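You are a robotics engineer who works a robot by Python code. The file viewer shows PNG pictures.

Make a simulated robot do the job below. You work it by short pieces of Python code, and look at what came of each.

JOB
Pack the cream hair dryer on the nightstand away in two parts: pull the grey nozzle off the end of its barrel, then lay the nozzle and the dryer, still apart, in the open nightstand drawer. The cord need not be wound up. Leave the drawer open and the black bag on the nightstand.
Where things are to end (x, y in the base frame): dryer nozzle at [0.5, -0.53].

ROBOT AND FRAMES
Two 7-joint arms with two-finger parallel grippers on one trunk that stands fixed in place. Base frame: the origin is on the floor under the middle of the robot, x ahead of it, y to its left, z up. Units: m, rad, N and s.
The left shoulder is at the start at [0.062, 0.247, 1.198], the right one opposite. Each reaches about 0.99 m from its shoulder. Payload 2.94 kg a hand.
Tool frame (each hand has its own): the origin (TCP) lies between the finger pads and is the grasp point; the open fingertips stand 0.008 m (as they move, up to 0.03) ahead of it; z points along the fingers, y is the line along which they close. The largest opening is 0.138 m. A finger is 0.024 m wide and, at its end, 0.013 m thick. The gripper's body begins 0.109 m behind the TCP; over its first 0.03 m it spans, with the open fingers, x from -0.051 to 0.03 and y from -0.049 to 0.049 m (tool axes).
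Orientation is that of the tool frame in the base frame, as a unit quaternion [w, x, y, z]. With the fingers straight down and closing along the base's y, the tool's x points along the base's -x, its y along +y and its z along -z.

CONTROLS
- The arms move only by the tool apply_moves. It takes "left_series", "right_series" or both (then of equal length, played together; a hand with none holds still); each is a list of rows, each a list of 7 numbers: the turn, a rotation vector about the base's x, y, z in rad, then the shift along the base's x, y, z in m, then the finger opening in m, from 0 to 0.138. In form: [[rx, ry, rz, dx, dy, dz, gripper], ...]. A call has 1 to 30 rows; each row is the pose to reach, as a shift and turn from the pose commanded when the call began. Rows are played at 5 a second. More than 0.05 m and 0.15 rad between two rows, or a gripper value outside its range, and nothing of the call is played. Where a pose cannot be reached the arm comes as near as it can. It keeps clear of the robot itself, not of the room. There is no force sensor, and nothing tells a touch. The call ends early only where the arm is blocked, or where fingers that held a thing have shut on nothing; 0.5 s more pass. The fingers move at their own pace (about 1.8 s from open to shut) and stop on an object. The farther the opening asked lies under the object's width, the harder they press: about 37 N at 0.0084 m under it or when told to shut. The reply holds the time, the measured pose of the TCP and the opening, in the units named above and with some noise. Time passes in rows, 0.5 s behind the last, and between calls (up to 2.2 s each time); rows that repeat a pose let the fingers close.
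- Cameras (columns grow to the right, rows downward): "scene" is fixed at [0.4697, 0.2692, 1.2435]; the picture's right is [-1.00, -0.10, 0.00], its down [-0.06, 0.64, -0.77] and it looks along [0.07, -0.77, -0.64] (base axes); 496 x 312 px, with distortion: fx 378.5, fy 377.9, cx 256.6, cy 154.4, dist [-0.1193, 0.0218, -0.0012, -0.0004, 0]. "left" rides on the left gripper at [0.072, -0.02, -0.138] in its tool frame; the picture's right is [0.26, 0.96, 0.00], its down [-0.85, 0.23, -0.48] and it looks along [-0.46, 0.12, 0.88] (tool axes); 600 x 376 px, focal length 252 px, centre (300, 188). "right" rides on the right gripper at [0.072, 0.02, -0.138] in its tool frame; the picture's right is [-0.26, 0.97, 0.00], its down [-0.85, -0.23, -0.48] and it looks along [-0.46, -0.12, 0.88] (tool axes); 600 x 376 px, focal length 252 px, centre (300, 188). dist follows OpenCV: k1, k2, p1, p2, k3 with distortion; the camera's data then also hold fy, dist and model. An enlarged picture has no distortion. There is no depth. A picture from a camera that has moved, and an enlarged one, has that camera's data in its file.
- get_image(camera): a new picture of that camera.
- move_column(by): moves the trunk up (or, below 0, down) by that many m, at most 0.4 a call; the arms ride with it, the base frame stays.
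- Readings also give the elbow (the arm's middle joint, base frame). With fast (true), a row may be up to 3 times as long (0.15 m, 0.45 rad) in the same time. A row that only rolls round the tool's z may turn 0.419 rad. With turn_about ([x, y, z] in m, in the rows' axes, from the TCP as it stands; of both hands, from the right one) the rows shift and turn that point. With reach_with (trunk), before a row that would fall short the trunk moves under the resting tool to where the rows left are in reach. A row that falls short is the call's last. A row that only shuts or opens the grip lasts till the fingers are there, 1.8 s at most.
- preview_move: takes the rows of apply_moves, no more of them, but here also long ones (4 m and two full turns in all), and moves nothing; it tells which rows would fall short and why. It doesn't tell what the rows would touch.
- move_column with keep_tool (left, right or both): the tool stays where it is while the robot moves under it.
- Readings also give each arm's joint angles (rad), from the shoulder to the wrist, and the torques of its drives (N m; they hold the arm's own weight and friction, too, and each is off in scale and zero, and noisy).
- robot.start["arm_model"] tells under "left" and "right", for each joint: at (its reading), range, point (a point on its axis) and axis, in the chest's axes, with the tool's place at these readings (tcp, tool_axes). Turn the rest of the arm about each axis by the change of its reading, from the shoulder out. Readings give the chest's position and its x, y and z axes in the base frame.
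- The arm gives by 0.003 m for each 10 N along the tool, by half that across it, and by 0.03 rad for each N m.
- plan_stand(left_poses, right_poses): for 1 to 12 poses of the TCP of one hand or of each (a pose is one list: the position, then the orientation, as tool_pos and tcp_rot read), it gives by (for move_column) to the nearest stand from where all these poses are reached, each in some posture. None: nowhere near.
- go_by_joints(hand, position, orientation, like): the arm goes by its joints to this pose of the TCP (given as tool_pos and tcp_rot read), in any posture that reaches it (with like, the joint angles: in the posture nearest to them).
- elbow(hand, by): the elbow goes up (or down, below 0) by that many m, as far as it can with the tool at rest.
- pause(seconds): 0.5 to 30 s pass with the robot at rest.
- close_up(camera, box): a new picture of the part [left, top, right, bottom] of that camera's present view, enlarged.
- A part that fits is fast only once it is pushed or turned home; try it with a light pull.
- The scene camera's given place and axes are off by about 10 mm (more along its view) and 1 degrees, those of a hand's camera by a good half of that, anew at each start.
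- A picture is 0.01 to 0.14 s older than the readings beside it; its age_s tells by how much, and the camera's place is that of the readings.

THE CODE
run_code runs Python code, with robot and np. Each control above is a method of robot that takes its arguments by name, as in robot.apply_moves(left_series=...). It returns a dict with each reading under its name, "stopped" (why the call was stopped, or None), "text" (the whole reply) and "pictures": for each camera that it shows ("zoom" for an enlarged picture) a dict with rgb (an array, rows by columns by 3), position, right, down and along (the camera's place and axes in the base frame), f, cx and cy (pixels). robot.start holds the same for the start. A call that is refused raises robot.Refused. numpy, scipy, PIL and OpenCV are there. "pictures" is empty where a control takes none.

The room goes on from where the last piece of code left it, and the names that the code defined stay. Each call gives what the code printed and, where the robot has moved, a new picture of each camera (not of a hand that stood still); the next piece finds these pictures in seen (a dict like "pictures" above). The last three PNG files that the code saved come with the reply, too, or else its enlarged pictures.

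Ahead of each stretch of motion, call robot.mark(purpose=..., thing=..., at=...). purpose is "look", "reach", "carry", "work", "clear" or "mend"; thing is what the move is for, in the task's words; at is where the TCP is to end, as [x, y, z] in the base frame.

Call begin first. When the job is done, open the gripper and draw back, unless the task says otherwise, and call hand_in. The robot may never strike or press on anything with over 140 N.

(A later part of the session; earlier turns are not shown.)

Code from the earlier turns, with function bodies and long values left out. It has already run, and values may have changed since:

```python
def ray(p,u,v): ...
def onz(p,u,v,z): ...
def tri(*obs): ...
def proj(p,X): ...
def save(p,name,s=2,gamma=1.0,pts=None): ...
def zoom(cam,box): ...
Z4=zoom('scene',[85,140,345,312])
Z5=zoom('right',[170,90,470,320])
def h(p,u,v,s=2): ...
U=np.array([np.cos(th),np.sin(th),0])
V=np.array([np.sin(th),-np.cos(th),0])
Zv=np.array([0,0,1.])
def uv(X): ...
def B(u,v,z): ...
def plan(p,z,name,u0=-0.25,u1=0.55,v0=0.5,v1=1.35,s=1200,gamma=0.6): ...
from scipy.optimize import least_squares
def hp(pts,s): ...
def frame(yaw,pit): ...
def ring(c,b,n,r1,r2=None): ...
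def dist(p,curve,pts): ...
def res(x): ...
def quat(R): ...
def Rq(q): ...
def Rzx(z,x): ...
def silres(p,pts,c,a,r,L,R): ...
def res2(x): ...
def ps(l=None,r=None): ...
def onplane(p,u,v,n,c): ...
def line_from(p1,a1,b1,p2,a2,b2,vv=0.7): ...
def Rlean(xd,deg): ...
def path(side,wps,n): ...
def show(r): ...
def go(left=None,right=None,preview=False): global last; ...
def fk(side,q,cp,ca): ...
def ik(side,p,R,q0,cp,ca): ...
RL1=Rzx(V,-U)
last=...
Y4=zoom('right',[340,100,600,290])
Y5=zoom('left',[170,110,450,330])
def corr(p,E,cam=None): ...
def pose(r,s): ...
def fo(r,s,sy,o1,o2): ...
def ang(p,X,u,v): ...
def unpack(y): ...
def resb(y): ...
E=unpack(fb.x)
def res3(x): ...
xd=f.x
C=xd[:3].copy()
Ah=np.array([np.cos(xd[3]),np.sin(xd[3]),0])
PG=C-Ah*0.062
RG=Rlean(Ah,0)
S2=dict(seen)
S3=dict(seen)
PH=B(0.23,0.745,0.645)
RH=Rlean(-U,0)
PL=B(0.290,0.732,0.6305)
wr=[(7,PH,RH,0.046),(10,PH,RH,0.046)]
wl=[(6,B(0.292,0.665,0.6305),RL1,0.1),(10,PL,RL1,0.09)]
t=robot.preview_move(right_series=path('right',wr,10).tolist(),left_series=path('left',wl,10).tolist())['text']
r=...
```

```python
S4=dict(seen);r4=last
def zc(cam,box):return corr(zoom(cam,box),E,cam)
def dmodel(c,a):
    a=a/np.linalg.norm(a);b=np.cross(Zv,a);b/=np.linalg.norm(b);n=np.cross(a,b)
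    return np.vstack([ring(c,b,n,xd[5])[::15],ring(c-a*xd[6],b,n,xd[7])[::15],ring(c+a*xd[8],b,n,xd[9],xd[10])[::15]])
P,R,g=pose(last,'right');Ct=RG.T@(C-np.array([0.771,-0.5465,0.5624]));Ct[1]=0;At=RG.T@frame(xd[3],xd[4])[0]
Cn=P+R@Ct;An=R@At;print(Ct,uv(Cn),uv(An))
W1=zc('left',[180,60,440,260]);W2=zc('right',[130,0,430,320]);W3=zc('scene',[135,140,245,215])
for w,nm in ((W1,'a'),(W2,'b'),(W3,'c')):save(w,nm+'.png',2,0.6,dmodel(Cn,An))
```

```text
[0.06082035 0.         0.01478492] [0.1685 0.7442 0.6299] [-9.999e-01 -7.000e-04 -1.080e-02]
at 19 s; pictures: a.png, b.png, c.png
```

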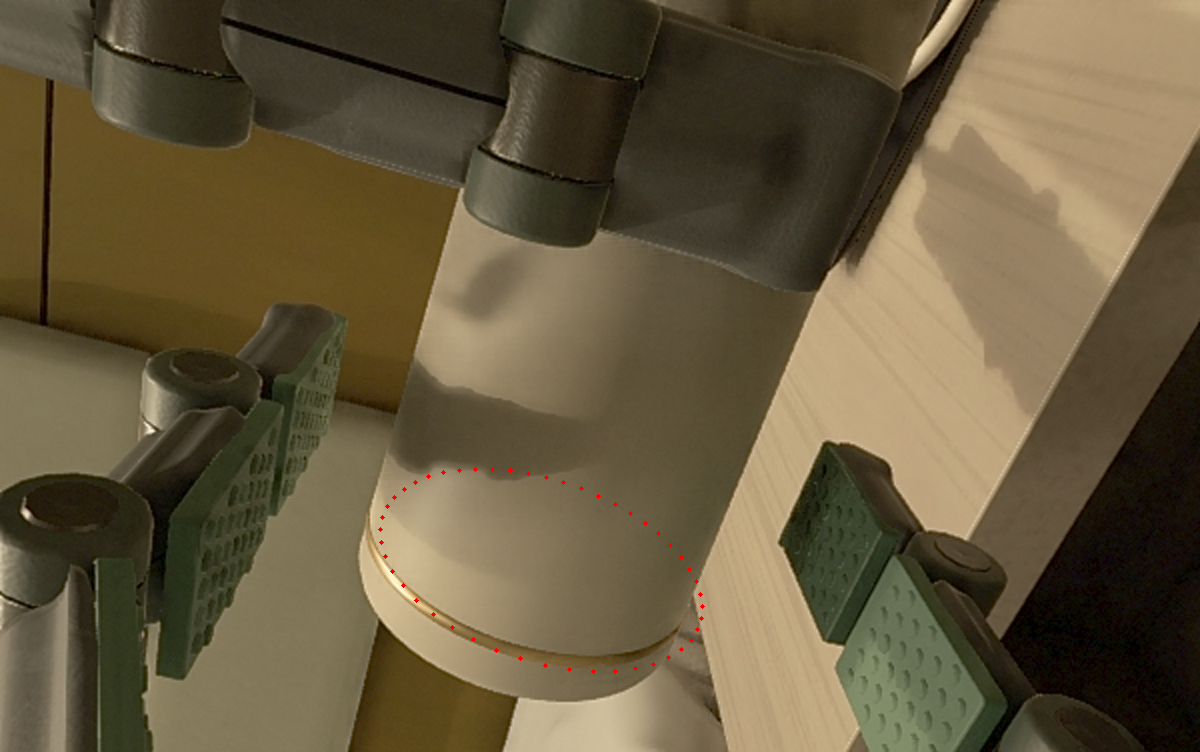

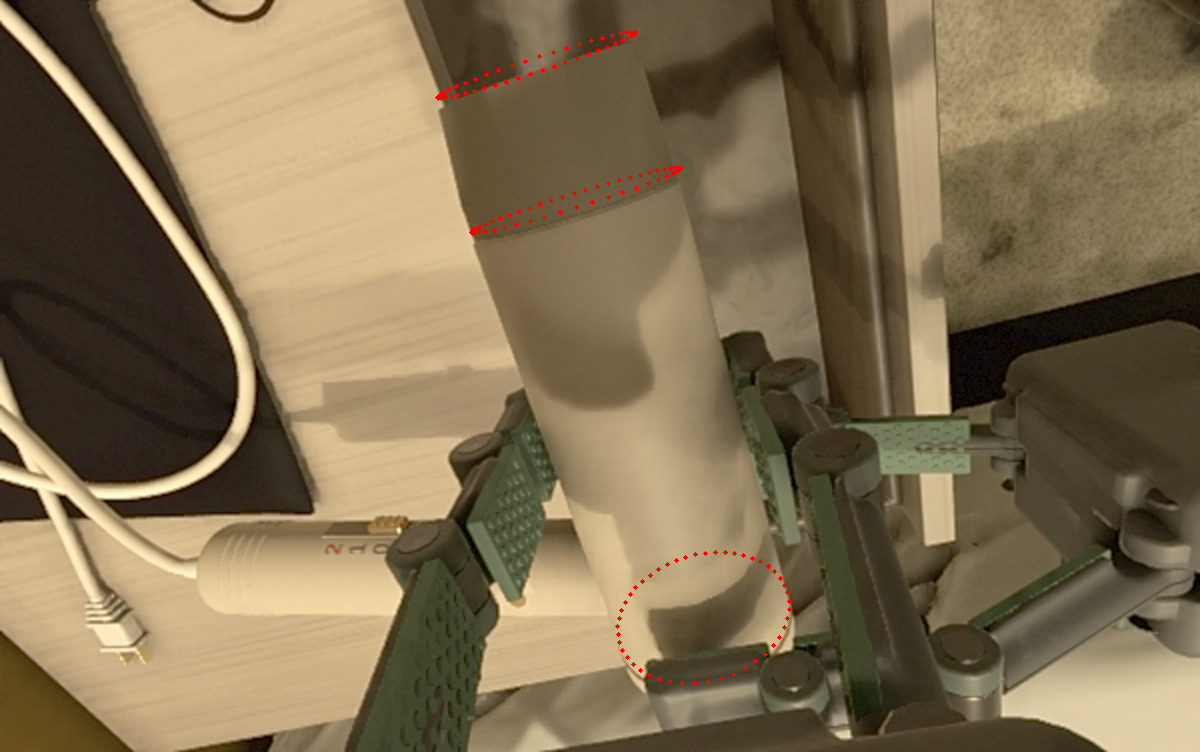

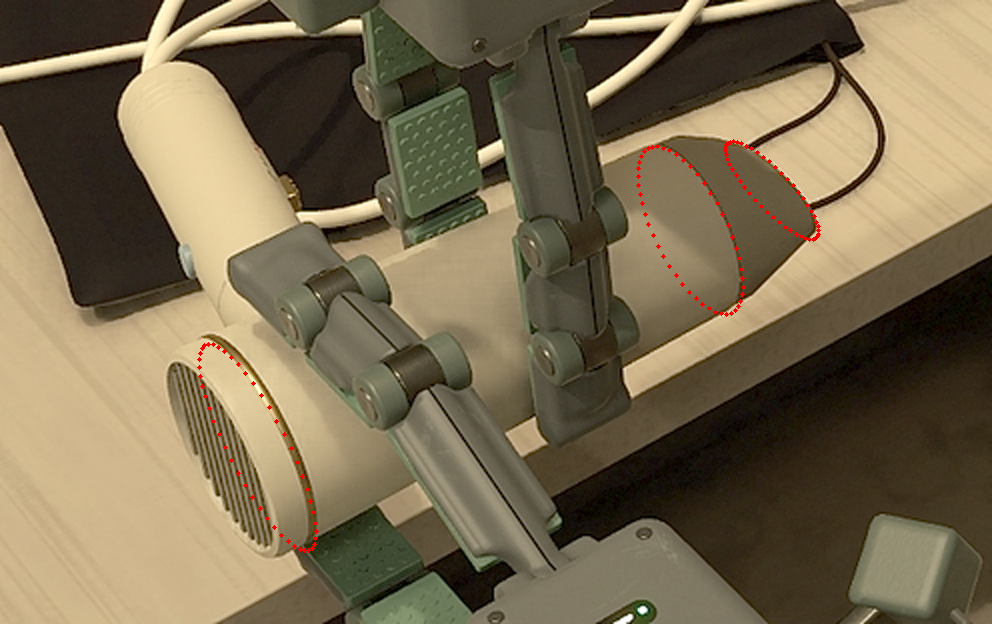

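```python
PL=PL+Zv*0.001
robot.mark(purpose='reach',thing='hair dryer',at=PL.tolist())
r=go(left=[(1,PL,RL1,0.085),(2,PL,RL1,0.048)])
if 0.055<r['left_finger_gap']<0.064:
    PN=PH-U*0.073
    robot.mark(purpose='reach',thing='dryer nozzle',at=PN.tolist())
    r=go(right=[(1,PH,RH,0.078),(5,PN,RH,0.074)])
    W1=zc('left',[180,60,440,260]);W2=zc('right',[190,90,410,280]);W3=zc('scene',[155,135,245,200])
    for w,nm in ((W1,'a'),(W2,'b'),(W3,'c')):save(w,nm+'.png',2,0.6,dmodel(Cn,An))
```

```text
t 20.0 stopped None
left [ 0.7221 -0.3157  0.6329] uv [0.2925 0.7318 0.6329] err [0.0016 0.0019 0.0014] [-0.002  0.004  0.003] gap 0.0611 
  q [0.785, -0.274, -0.648, 1.424, -0.443, -0.316, 1.984] tau [15.1, -11.42, -0.93, 10.01, -1.26, 1.78, -0.15] elbow [0.29, 0.0958, 0.5411]
right [ 0.6858 -0.3685  0.6435] uv [0.2296 0.7439 0.6435] err [-0.0011  0.0005 -0.0015] [-0.003  0.001 -0.003] gap 0.0571 
  q [1.213, 1.353, -0.578, 1.96, 1.532, -1.768, 0.08] tau [23.56, 12.54, 14.56, 1.29, -0.89, 0.36, -0.26] elbow [0.3878, -0.5567, 0.8405]
chest [0.1486, -0.0004, 0.8747] [-0.046, 0.688]
t 22.0 stopped None
left [ 0.7219 -0.3147  0.6317] uv [0.293  0.731  0.6317] err [0.0014 0.0029 0.0002] [0.008 0.003 0.002] gap 0.0611 
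  q [0.787, -0.271, -0.653, 1.428, -0.44, -0.325, 1.983] tau [18.06, -13.33, -0.19, 14.18, -1.48, 2.63, 0.01] elbow [0.2919, 0.0978, 0.5399]
right [ 0.6362 -0.4192  0.6437] uv [0.1586 0.7452 0.6437] err [ 0.0013  0.001  -0.0013] [ 0.     0.    -0.001] gap 0.0753 
  q [1.012, 1.574, -0.466, 2.075, 1.628, -1.632, 0.012] tau [16.69, 14.2, 12.2, -0.61, -0.93, 0.0, -0.15] elbow [0.3202, -0.5948, 0.88]
chest [0.1485, -0.0004, 0.8747] [-0.046, 0.688]
at 22 s; pictures: scene, right, left, a.png, b.png, c.png
```

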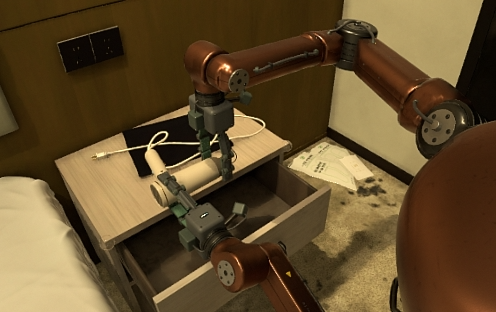

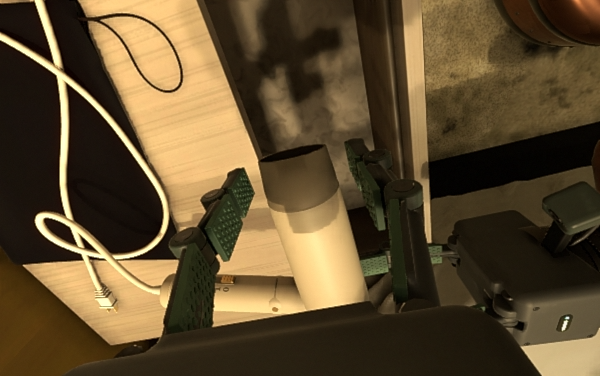

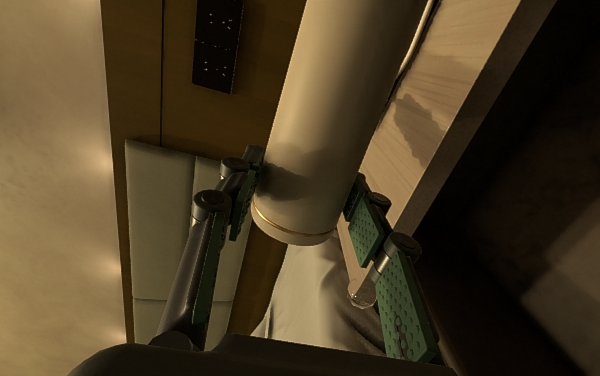

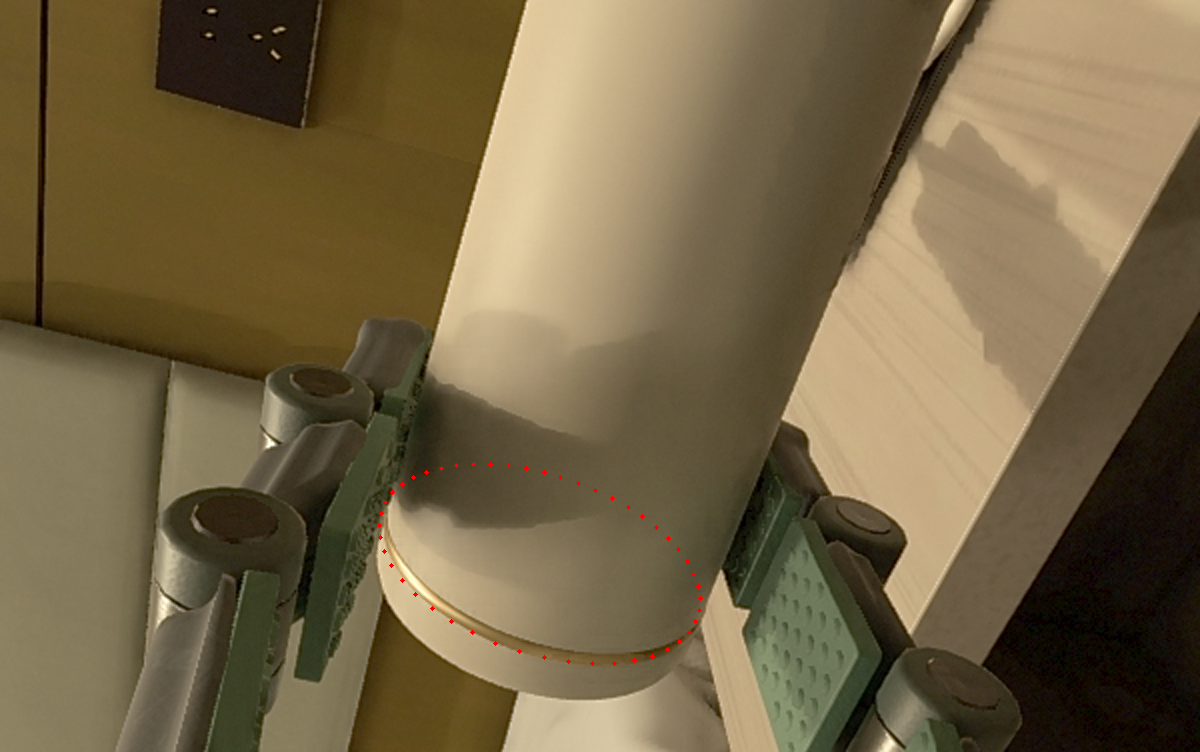

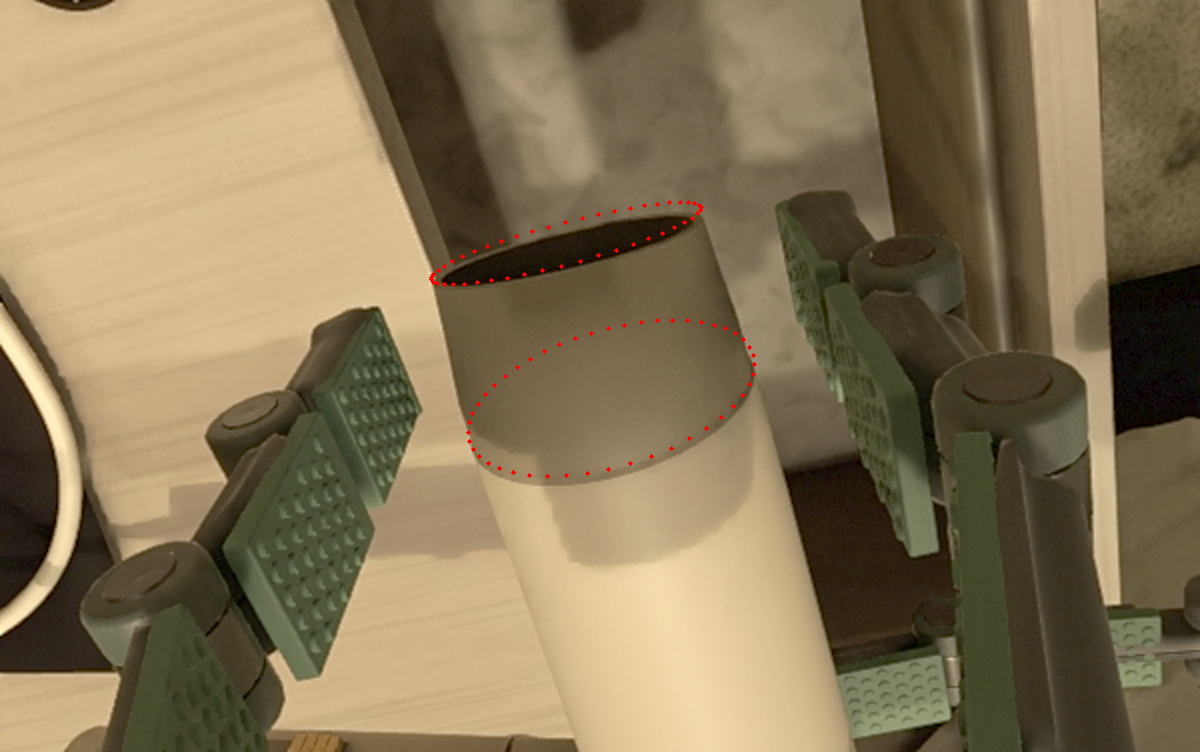

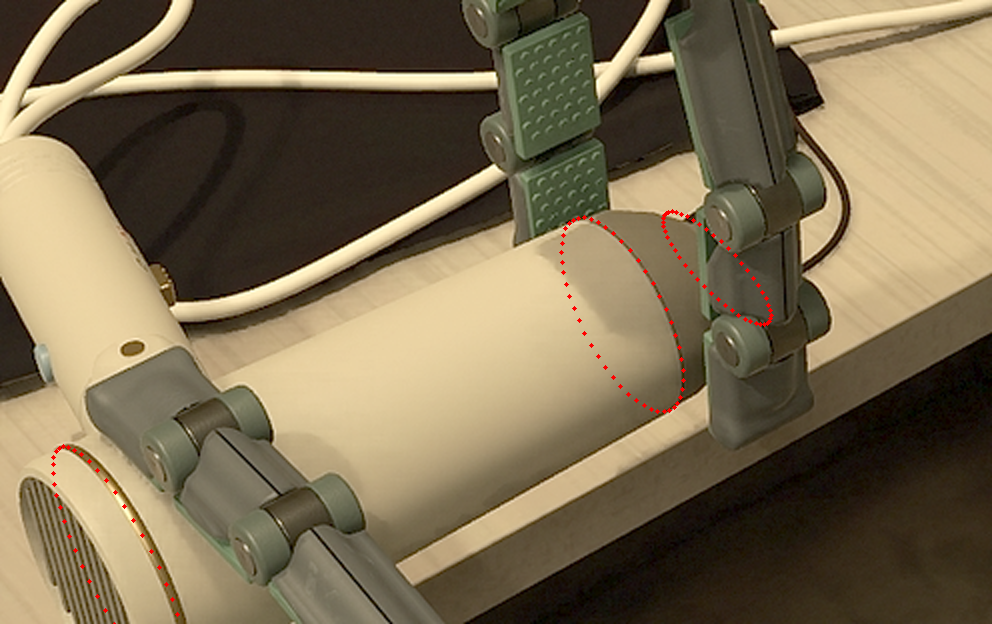

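```python
S5=dict(seen);r5=last
PN=PN-U*0.003-V*0.0005
robot.mark(purpose='reach',thing='dryer nozzle',at=PN.tolist())
r=go(right=[(1,PN,RH,0.070),(2,PN,RH,0.043)])
W2=zc('right',[190,90,410,280]);save(W2,'a.png',2,0.6)
if 0.048<r['right_finger_gap']<0.057 and uv(r['right_tool_pos'])[0]<0.157:
    robot.mark(purpose='work',thing='dryer nozzle',at=(PN-U*0.025).tolist())
    r=go(right=[(3,PN-U*0.008,RH,0.043),(7,PN-U*0.025,RH,0.043)])
    W2=zc('right',[190,90,410,280]);W3=zc('scene',[145,125,265,205]);save(W2,'b.png',2,0.6);save(W3,'c.png',2,0.6)
```

```text
t 23.1 stopped None
left [ 0.7219 -0.3151  0.6316] uv [0.2928 0.7312 0.6316] err [0.0014 0.0025 0.0001] [0.008 0.003 0.005] gap 0.0611 
  q [0.787, -0.272, -0.651, 1.426, -0.443, -0.325, 1.981] tau [18.09, -13.01, -0.34, 13.93, -1.49, 2.6, 0.13] elbow [0.2943, 0.0943, 0.5362]
right [ 0.6311 -0.4224  0.643 ] uv [0.1528 0.7439 0.643 ] err [-0.0013 -0.0004 -0.002 ] [ 0.002  0.001 -0.001] gap 0.0511 
  q [0.998, 1.587, -0.461, 2.077, 1.637, -1.621, 0.007] tau [17.13, 13.77, 11.99, -0.34, -1.04, -0.09, -0.11] elbow [0.319, -0.5963, 0.8804]
chest [0.1486, -0.0004, 0.8747] [-0.046, 0.688]
t 25.1 stopped None
left [ 0.7218 -0.3149  0.6314] uv [0.2928 0.731  0.6314] err [ 0.0013  0.0027 -0.0001] [0.005 0.005 0.003] gap 0.0611 
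  q [0.787, -0.271, -0.653, 1.426, -0.44, -0.325, 1.983] tau [17.69, -13.06, -0.36, 13.34, -1.52, 2.71, 0.03] elbow [0.2943, 0.0979, 0.5397]
right [ 0.613  -0.4391  0.6448] uv [0.1282 0.7431 0.6448] err [-0.0016  0.0004 -0.0002] [ 0.002  0.001 -0.001] gap 0.0511 
  q [0.915, 1.682, -0.428, 2.107, 1.681, -1.546, -0.028] tau [15.22, 15.13, 12.1, -0.51, -1.06, 0.02, -0.07] elbow [0.293, -0.6047, 0.9066]
chest [0.1486, -0.0004, 0.8747] [-0.046, 0.688]
at 25 s; pictures: scene, right, a.png, b.png, c.png
```

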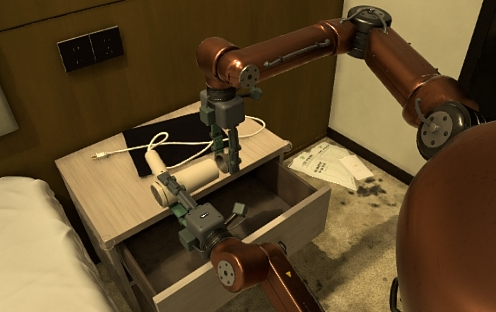

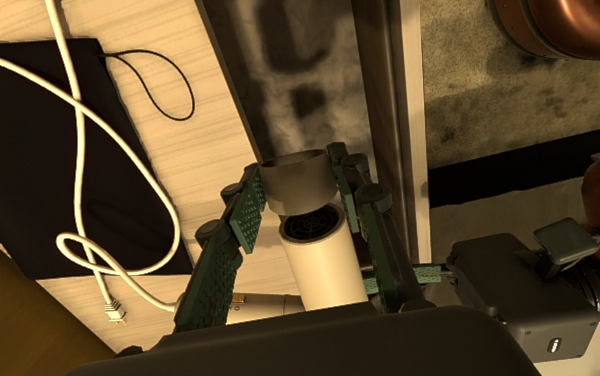

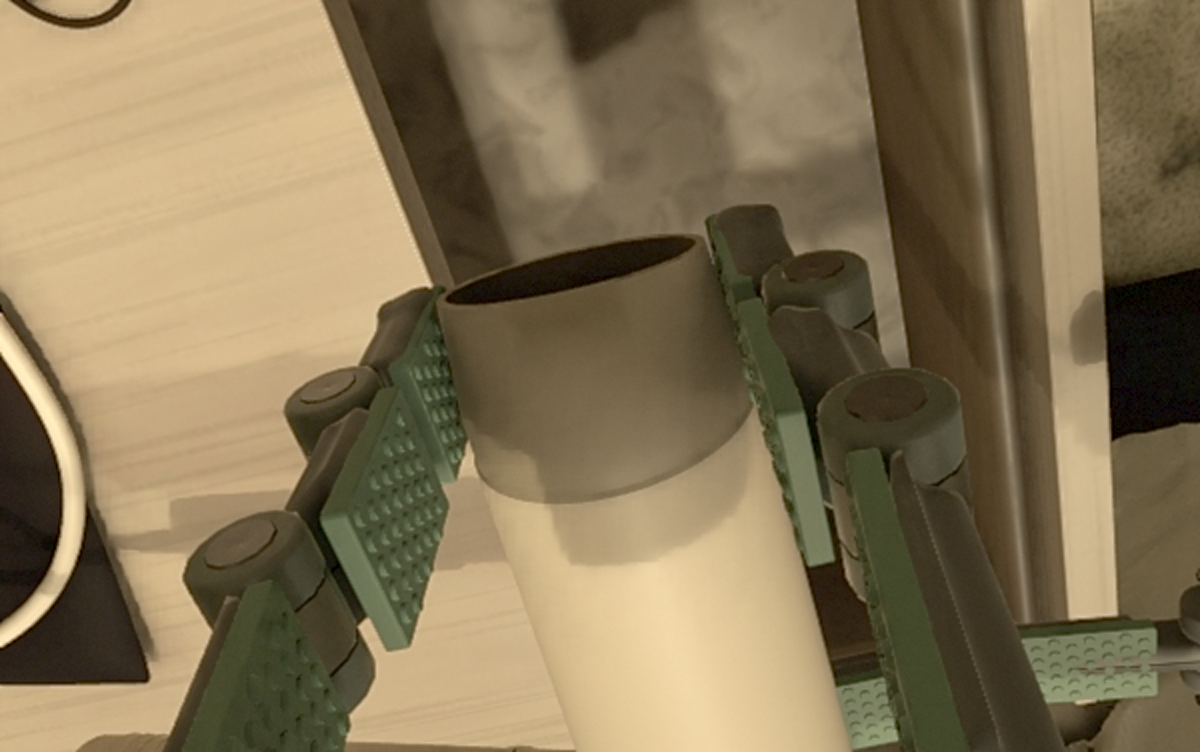

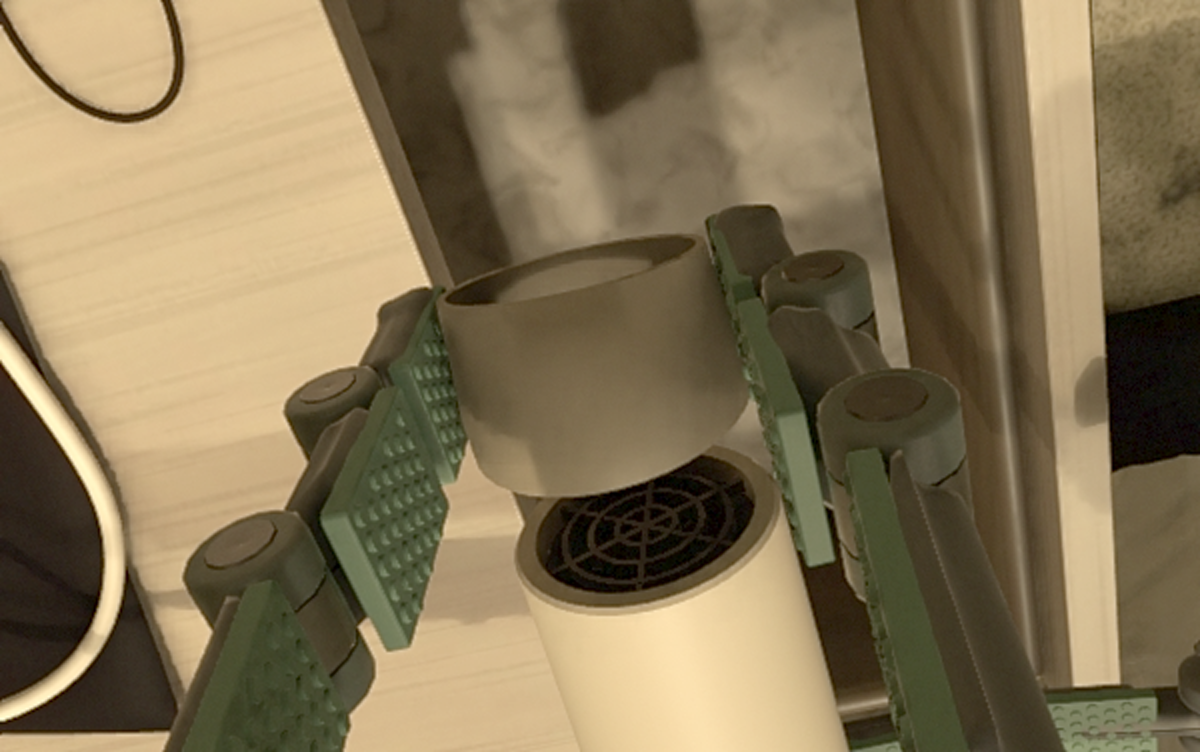

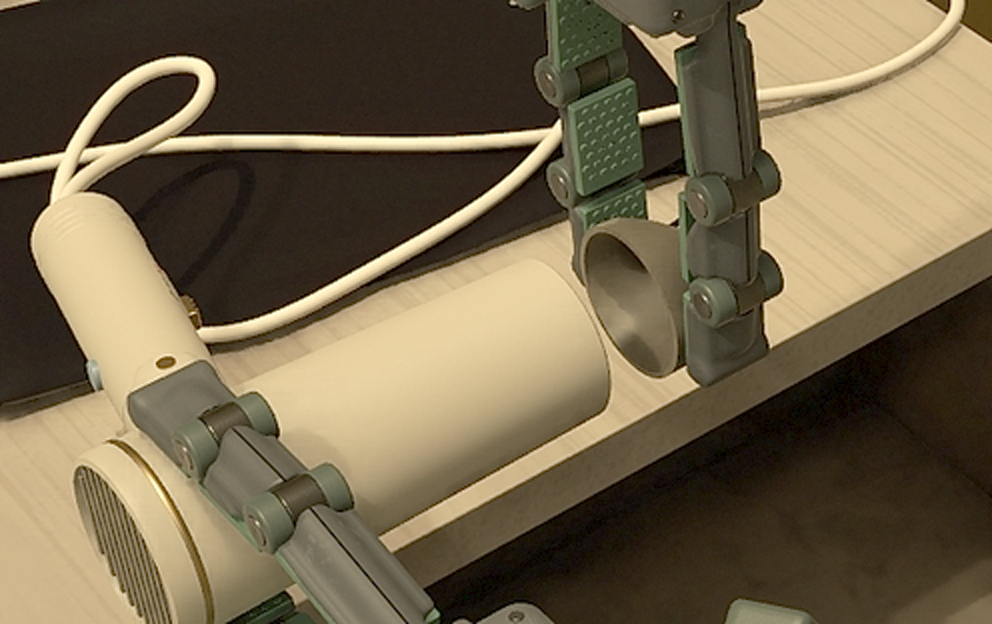

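```python
S6=dict(seen);r6=last
cR=lambda S:corr(S['right'],E,'right')
cY4=corr(Y4,E)
print('floor corner',tri(h(cY4,552,274),(cR(S2),539,151),(cR(S3),479,143)))
def lineU(obs,uu=0.2,dirn=None):
    # line along U: intersect rays in the v-z plane
    A_=np.zeros((2,2));b_=np.zeros(2);L=[]
    for p,u,v in obs:
        o,d=ray(p,u,v);o2=np.array([o@V,o[2]]);d2=np.array([d@V,d[2]]);k=np.linalg.norm(d2);d2/=k;M=np.eye(2)-np.outer(d2,d2);A_+=M;b_+=M@o2;L.append((M,o2))
    X=np.linalg.solve(A_,b_);return X.round(4),[uv(onz(p,u,v,X[1]))[:2].tolist() for p,u,v in obs]
print('floor/front',lineU([h(cY4,457,0),h(cY4,552,274),(cR(S2),539,151),(cR(S3),479,143),h(W2,857,0),h(W2,903,365)]))
print('inner wall top',lineU([h(cY4,592,0),h(cY4,708,400),(cR(S3),544,170),h(W2,962,0),h(W2,1022,560)]))
print('panel inner top',lineU([h(cY4,650,0),h(cY4,778,458),(cR(S3),571,190),h(W2,1022,0),h(W2,1070,680)]))
print('top edge',lineU([h(cY4,52,0),h(cY4,345,550),h(W2,322,0),h(W2,425,275),(cR(S2),447,0),(cR(S2),506,246),h(corr(Z5,E),250,418),h(corr(Z5,E),860,683),h(corr(Y5,E),848,0),h(corr(Y5,E),715,318)]))
plan(cR(S6),0.32,'a.png',u0=-0.15,u1=0.5,v0=0.55,v1=0.95,s=1600,gamma=0.5)
save(S3['right'],'b.png',2,0.55)
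```

```text
floor corner (array([ 0.7313, -0.163 ,  0.324 ]), [0.0007, 0.0007, 0.0012])
floor/front (array([0.6308, 0.3267]), [[0.2297, 0.6297], [0.4038, 0.6309], [0.4043, 0.6321], [0.4051, 0.6295], [0.1404, 0.6299], [0.3254, 0.6331]])
inner wall top (array([0.6247, 0.4649]), [[0.2068, 0.6246], [0.4078, 0.6253], [0.4013, 0.6246], [0.1235, 0.6258], [0.3477, 0.6233]])
panel inner top (array([0.6188, 0.4965]), [[0.2037, 0.6198], [0.4236, 0.6179], [0.4213, 0.6188], [0.1213, 0.6189], [0.3853, 0.6186]])
top edge (array([0.7984, 0.5179]), [[0.0975, 0.7958], [0.3591, 0.797], [0.0688, 0.8], [0.1474, 0.8007], [0.12, 0.7995], [0.3411, 0.7989], [-0.0843, 0.7987], [0.4193, 0.7962], [0.2623, 0.8005], [0.4238, 0.7986]])
at 25 s; pictures: a.png, b.png
```

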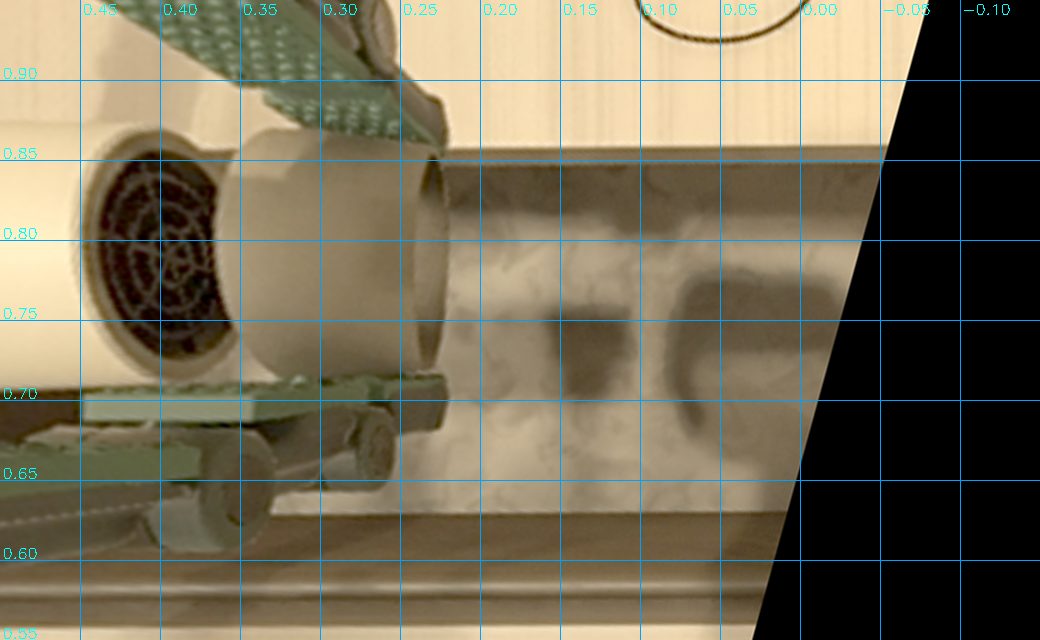

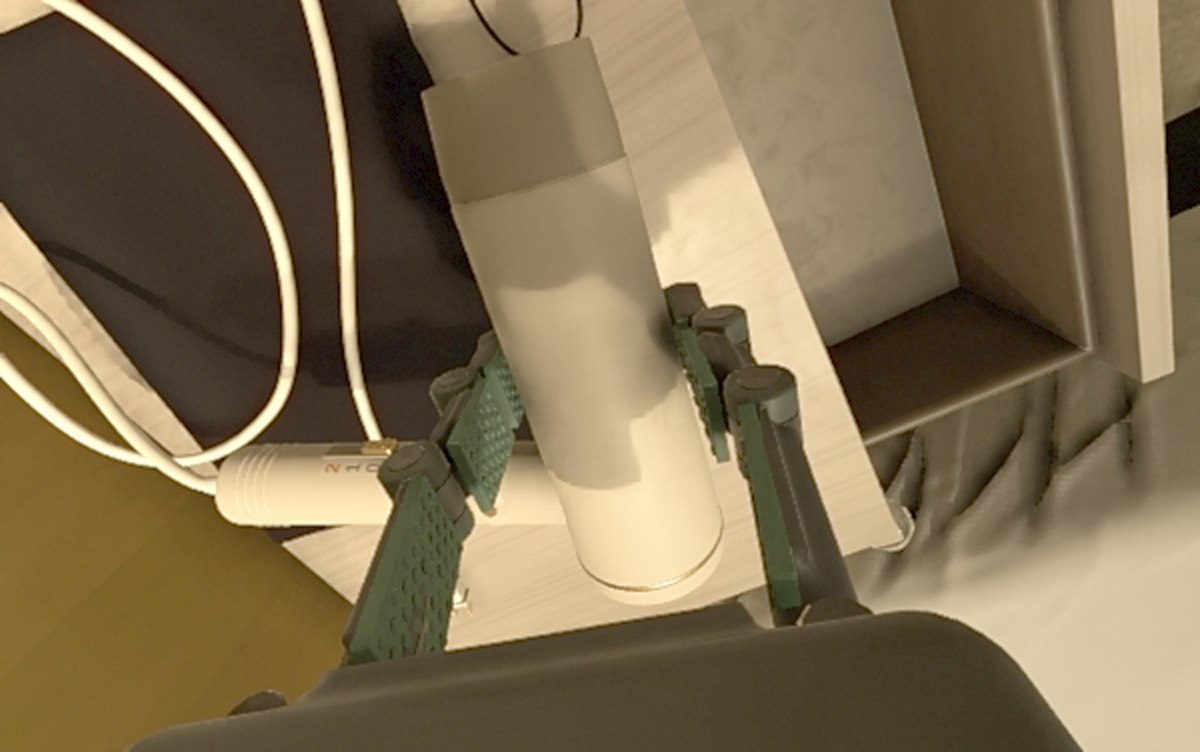

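```python
PT=B(-0.012,0.727,0.367)
wr=[(4,B(0.03,0.718,0.60),RH,0.043),(7,B(-0.008,0.714,0.50),RH,0.043),(10,B(-0.012,0.722,0.40),RH,0.043),(13,PT,RH,0.043)]
t=robot.preview_move(right_series=path('right',wr,13).tolist())['text'];print(t)
if 'every row' in t:
    robot.mark(purpose='carry',thing='dryer nozzle',at=PT.tolist())
    r=go(right=wr)
    W2=zc('right',[190,90,410,280]);W3=zc('scene',[215,140,345,230]);save(W2,'b.png',2,0.5);save(W3,'c.png',2,0.5)
```

```text
every row is in reach
t 28.3 stopped None
left [ 0.7218 -0.3149  0.6316] uv [0.2928 0.731  0.6316] err [0.0013 0.0027 0.0001] [0.005 0.005 0.003] gap 0.0611 
  q [0.785, -0.271, -0.651, 1.424, -0.442, -0.323, 1.983] tau [18.71, -12.12, -0.57, 14.19, -1.36, 2.53, 0.04] elbow [0.2922, 0.0964, 0.5414]
right [ 0.5007 -0.5282  0.3661] uv [-0.0144  0.7277  0.3661] err [-0.0012 -0.0021 -0.0009] [ 0.002  0.001 -0.001] gap 0.0511 
  q [0.48, 1.648, -0.834, 2.021, 1.213, -0.848, -0.077] tau [10.69, 18.09, 9.41, 2.24, -0.76, 0.01, -0.1] elbow [0.2466, -0.616, 0.8615]
chest [0.1472, -0.0002, 0.876] [-0.046, 0.688]
at 28 s; pictures: scene, right, b.png, c.png
```

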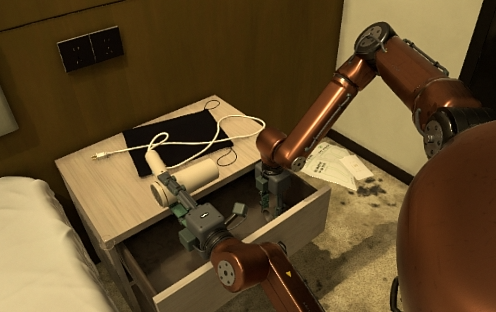

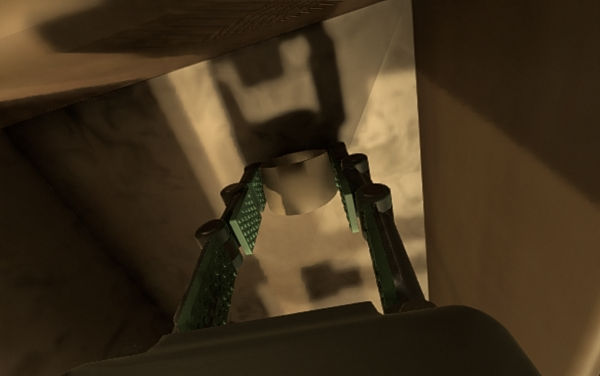

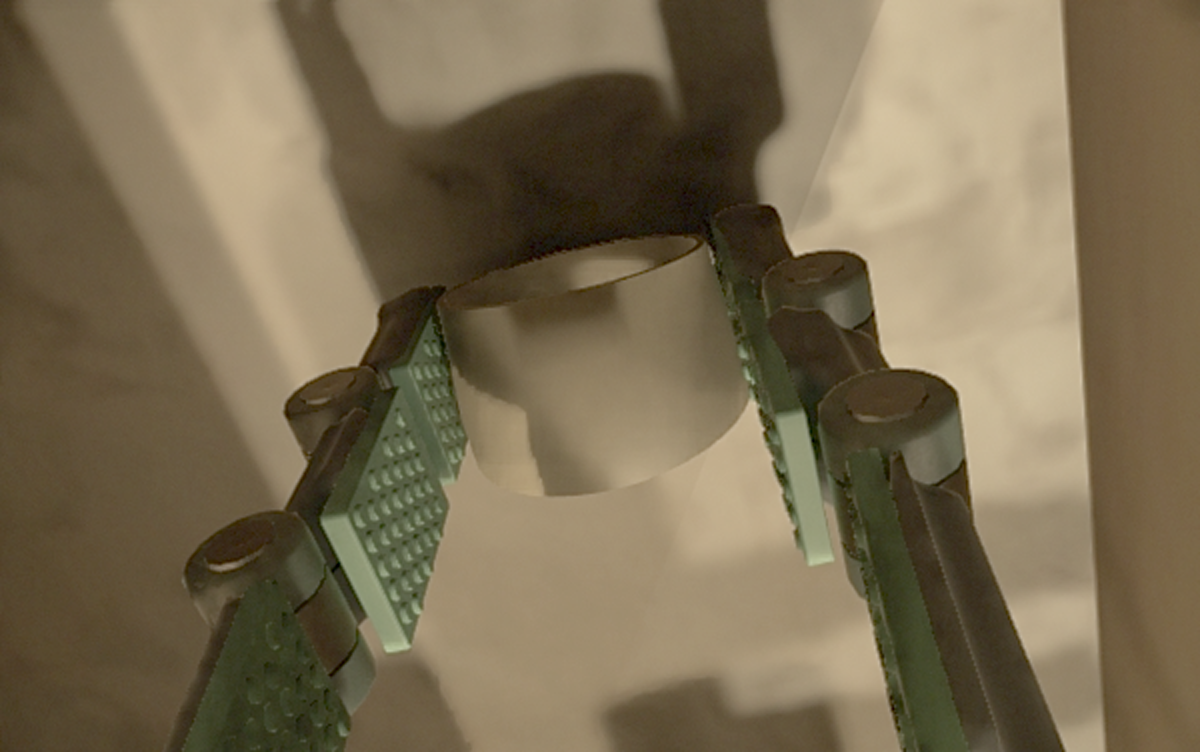

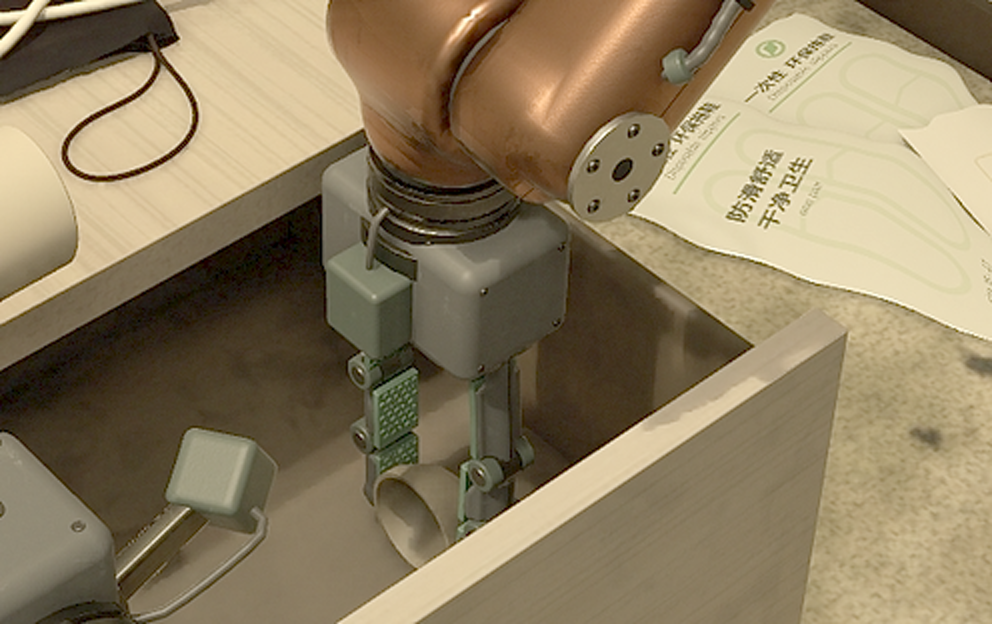

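```python
S7=dict(seen);W2b=W2
print(uv(onplane(*h(W2,1062,0),V,0.632)),uv(onplane(*h(W2,1104,750),V,0.632)))
print(lineU([h(cY4,457,0),h(cY4,552,274),(cR(S2),539,151),(cR(S3),479,143),(cR(S3),445,0),h(W2,1062,0),h(W2,1104,750)]))
print(uv(onz(cR(S7),250,45,0.325)),uv(onz(cR(S7),3,128,0.325)),uv(onz(*h(corr(Z4,E),745,213),0.325)),uv(onz(*h(corr(Z5,E),310,270),0.325)))
P,R,g=pose(last,'right')
sc=hp([(373,492),(385,472),(410,477),(440,510),(380,525),(400,556)],2)
rc=hp([(478,465),(510,490),(560,496),(640,483),(700,455),(742,415)],2)
f=least_squares(lambda c:np.r_[dist(W3,ring(c,V,Zv,0.0267),sc),dist(W2,ring(c,V,Zv,0.0267),rc)],P+R@[-0.017,0,0.0135],x_scale=0.01);print(uv(f.x),R.T@(f.x-P),np.abs(f.fun).max())
```

```text
[-0.0426  0.632   0.3247] [0.1498 0.632  0.3273]
(array([0.6302, 0.3253]), [[0.2301, 0.6293], [0.4047, 0.6305], [0.4054, 0.6312], [0.4059, 0.6289], [0.1539, 0.6281], [-0.0428, 0.6323], [0.1523, 0.6312]])
[-0.0993  0.7351  0.325 ] [-0.0976  0.9345  0.325 ] [-0.0958  0.759   0.325 ] [-0.0979  0.7895  0.325 ]
[0.0028 0.7272 0.3506] [-0.01717042  0.0004207   0.01552916] 2.2971514436603204
at 28 s; pictures: none, as the robot has not moved
```

```python
robot.mark(purpose='clear',thing='dryer nozzle',at=B(0.0,0.714,0.5).tolist())
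r=go(right=[(1,PT,RH,0.068)])
W2=zc('right',[190,90,410,280]);W3=zc('scene',[235,170,315,230]);save(W2,'b.png',2,0.5);save(W3,'c.png',2,0.5)
```

```text
t 29.1 stopped None
left [ 0.7218 -0.3149  0.6316] uv [0.2928 0.731  0.6316] err [0.0013 0.0027 0.0001] [0.005 0.005 0.003] gap 0.0611 
  q [0.785, -0.271, -0.651, 1.424, -0.442, -0.323, 1.983] tau [17.99, -12.64, -0.51, 13.97, -1.42, 2.5, 0.08] elbow [0.2927, 0.0966, 0.5399]
right [ 0.5003 -0.5278  0.3663] uv [-0.0144  0.7271  0.3663] err [-0.0016 -0.0017 -0.0007] [0.003 0.003 0.001] gap 0.0678 
  q [0.48, 1.649, -0.833, 2.023, 1.215, -0.848, -0.077] tau [10.87, 17.55, 9.33, 1.33, -0.63, -0.04, -0.13] elbow [0.2466, -0.616, 0.8615]
chest [0.1472, -0.0002, 0.876] [-0.046, 0.688]
at 29 s; pictures: scene, right, b.png, c.png
```

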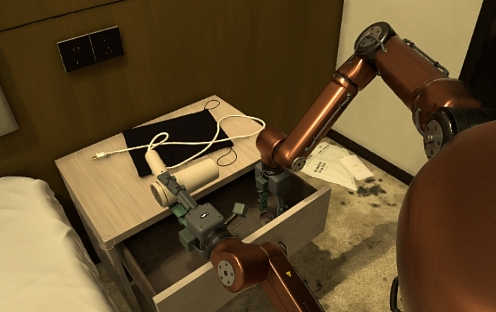

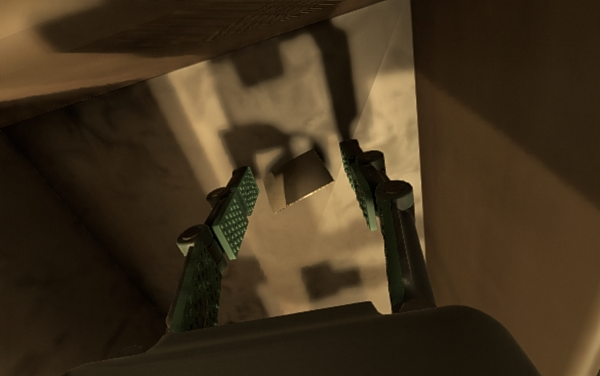

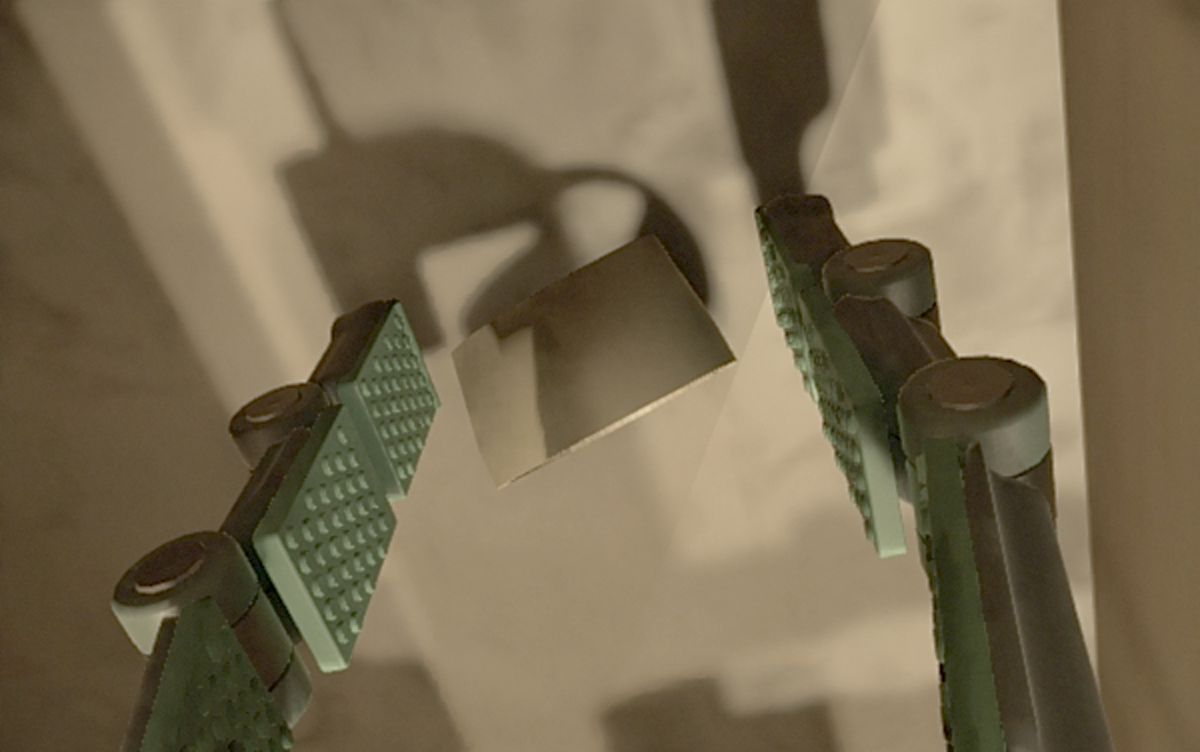

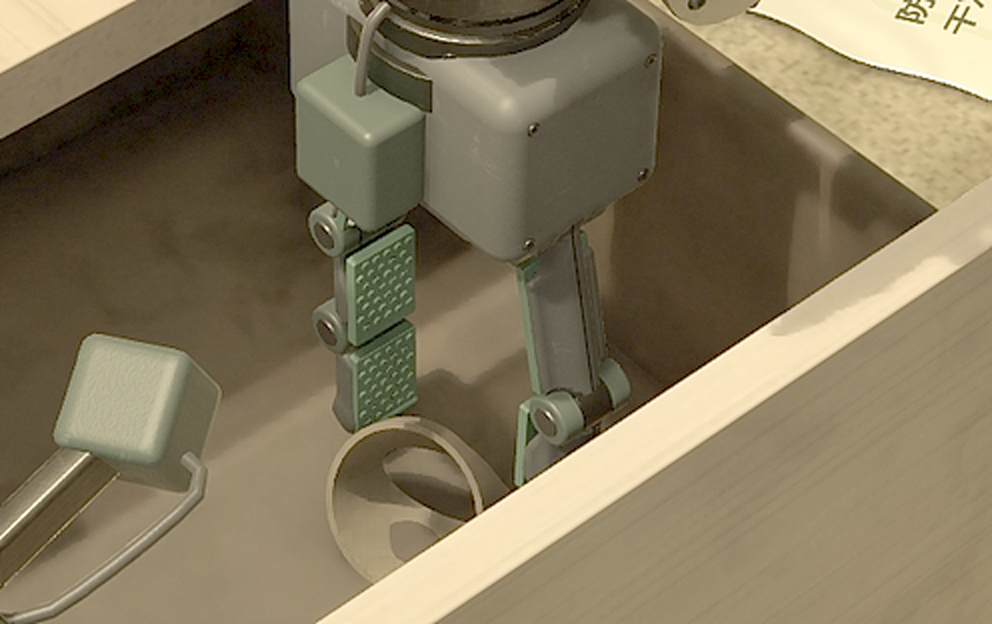

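```python
RB=Rlean(-U,15)
AX=B(0.231,0.7437,0.630)           # point of the barrel axis that is gripped
PB=AX-RB[:,2]*0.014
wr=[(3,B(-0.012,0.724,0.415),RH,0.068),(6,B(0.0,0.716,0.53),Rlean(-U,3),0.068),(9,B(0.065,0.735,0.62),Rlean(-U,10),0.082),(12,B(0.16,0.7437,PB[2]),RB,0.082),(15,PB,RB,0.082)]
t=robot.preview_move(right_series=path('right',wr,15).tolist())['text'];print(t)
if 'every row' in t:
    robot.mark(purpose='reach',thing='hair dryer',at=PB.tolist())
    r=go(right=wr)
    W1=zc('left',[180,20,440,260]);W2=zc('right',[90,0,430,320]);W3=zc('scene',[130,130,300,235])
    for w,nm in ((W1,'a'),(W2,'b'),(W3,'c')):save(w,nm+'.png',2,0.6)
```

```text
every row is in reach
t 32.7 stopped None
left [ 0.7218 -0.3151  0.6317] uv [0.2927 0.7312 0.6317] err [0.0013 0.0025 0.0002] [0.005 0.005 0.003] gap 0.0611 
  q [0.787, -0.271, -0.653, 1.428, -0.44, -0.325, 1.983] tau [18.46, -12.03, -0.69, 14.03, -1.37, 2.43, 0.03] elbow [0.2926, 0.0992, 0.5398]
right [ 0.6867 -0.3654  0.6438] uv [0.2324 0.7423 0.6438] err [-0.0025 -0.0006  0.0003] [-0.001  0.     0.004] gap 0.0817 
  q [1.599, 1.314, -1.059, 1.829, 1.63, -1.848, 0.113] tau [23.44, 8.31, 12.55, 0.36, -1.03, -0.33, -0.09] elbow [0.4398, -0.5284, 0.8886]
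chest [0.1481, -0.0013, 0.8741] [-0.046, 0.688]
at 33 s; pictures: scene, right, a.png, b.png, c.png
```

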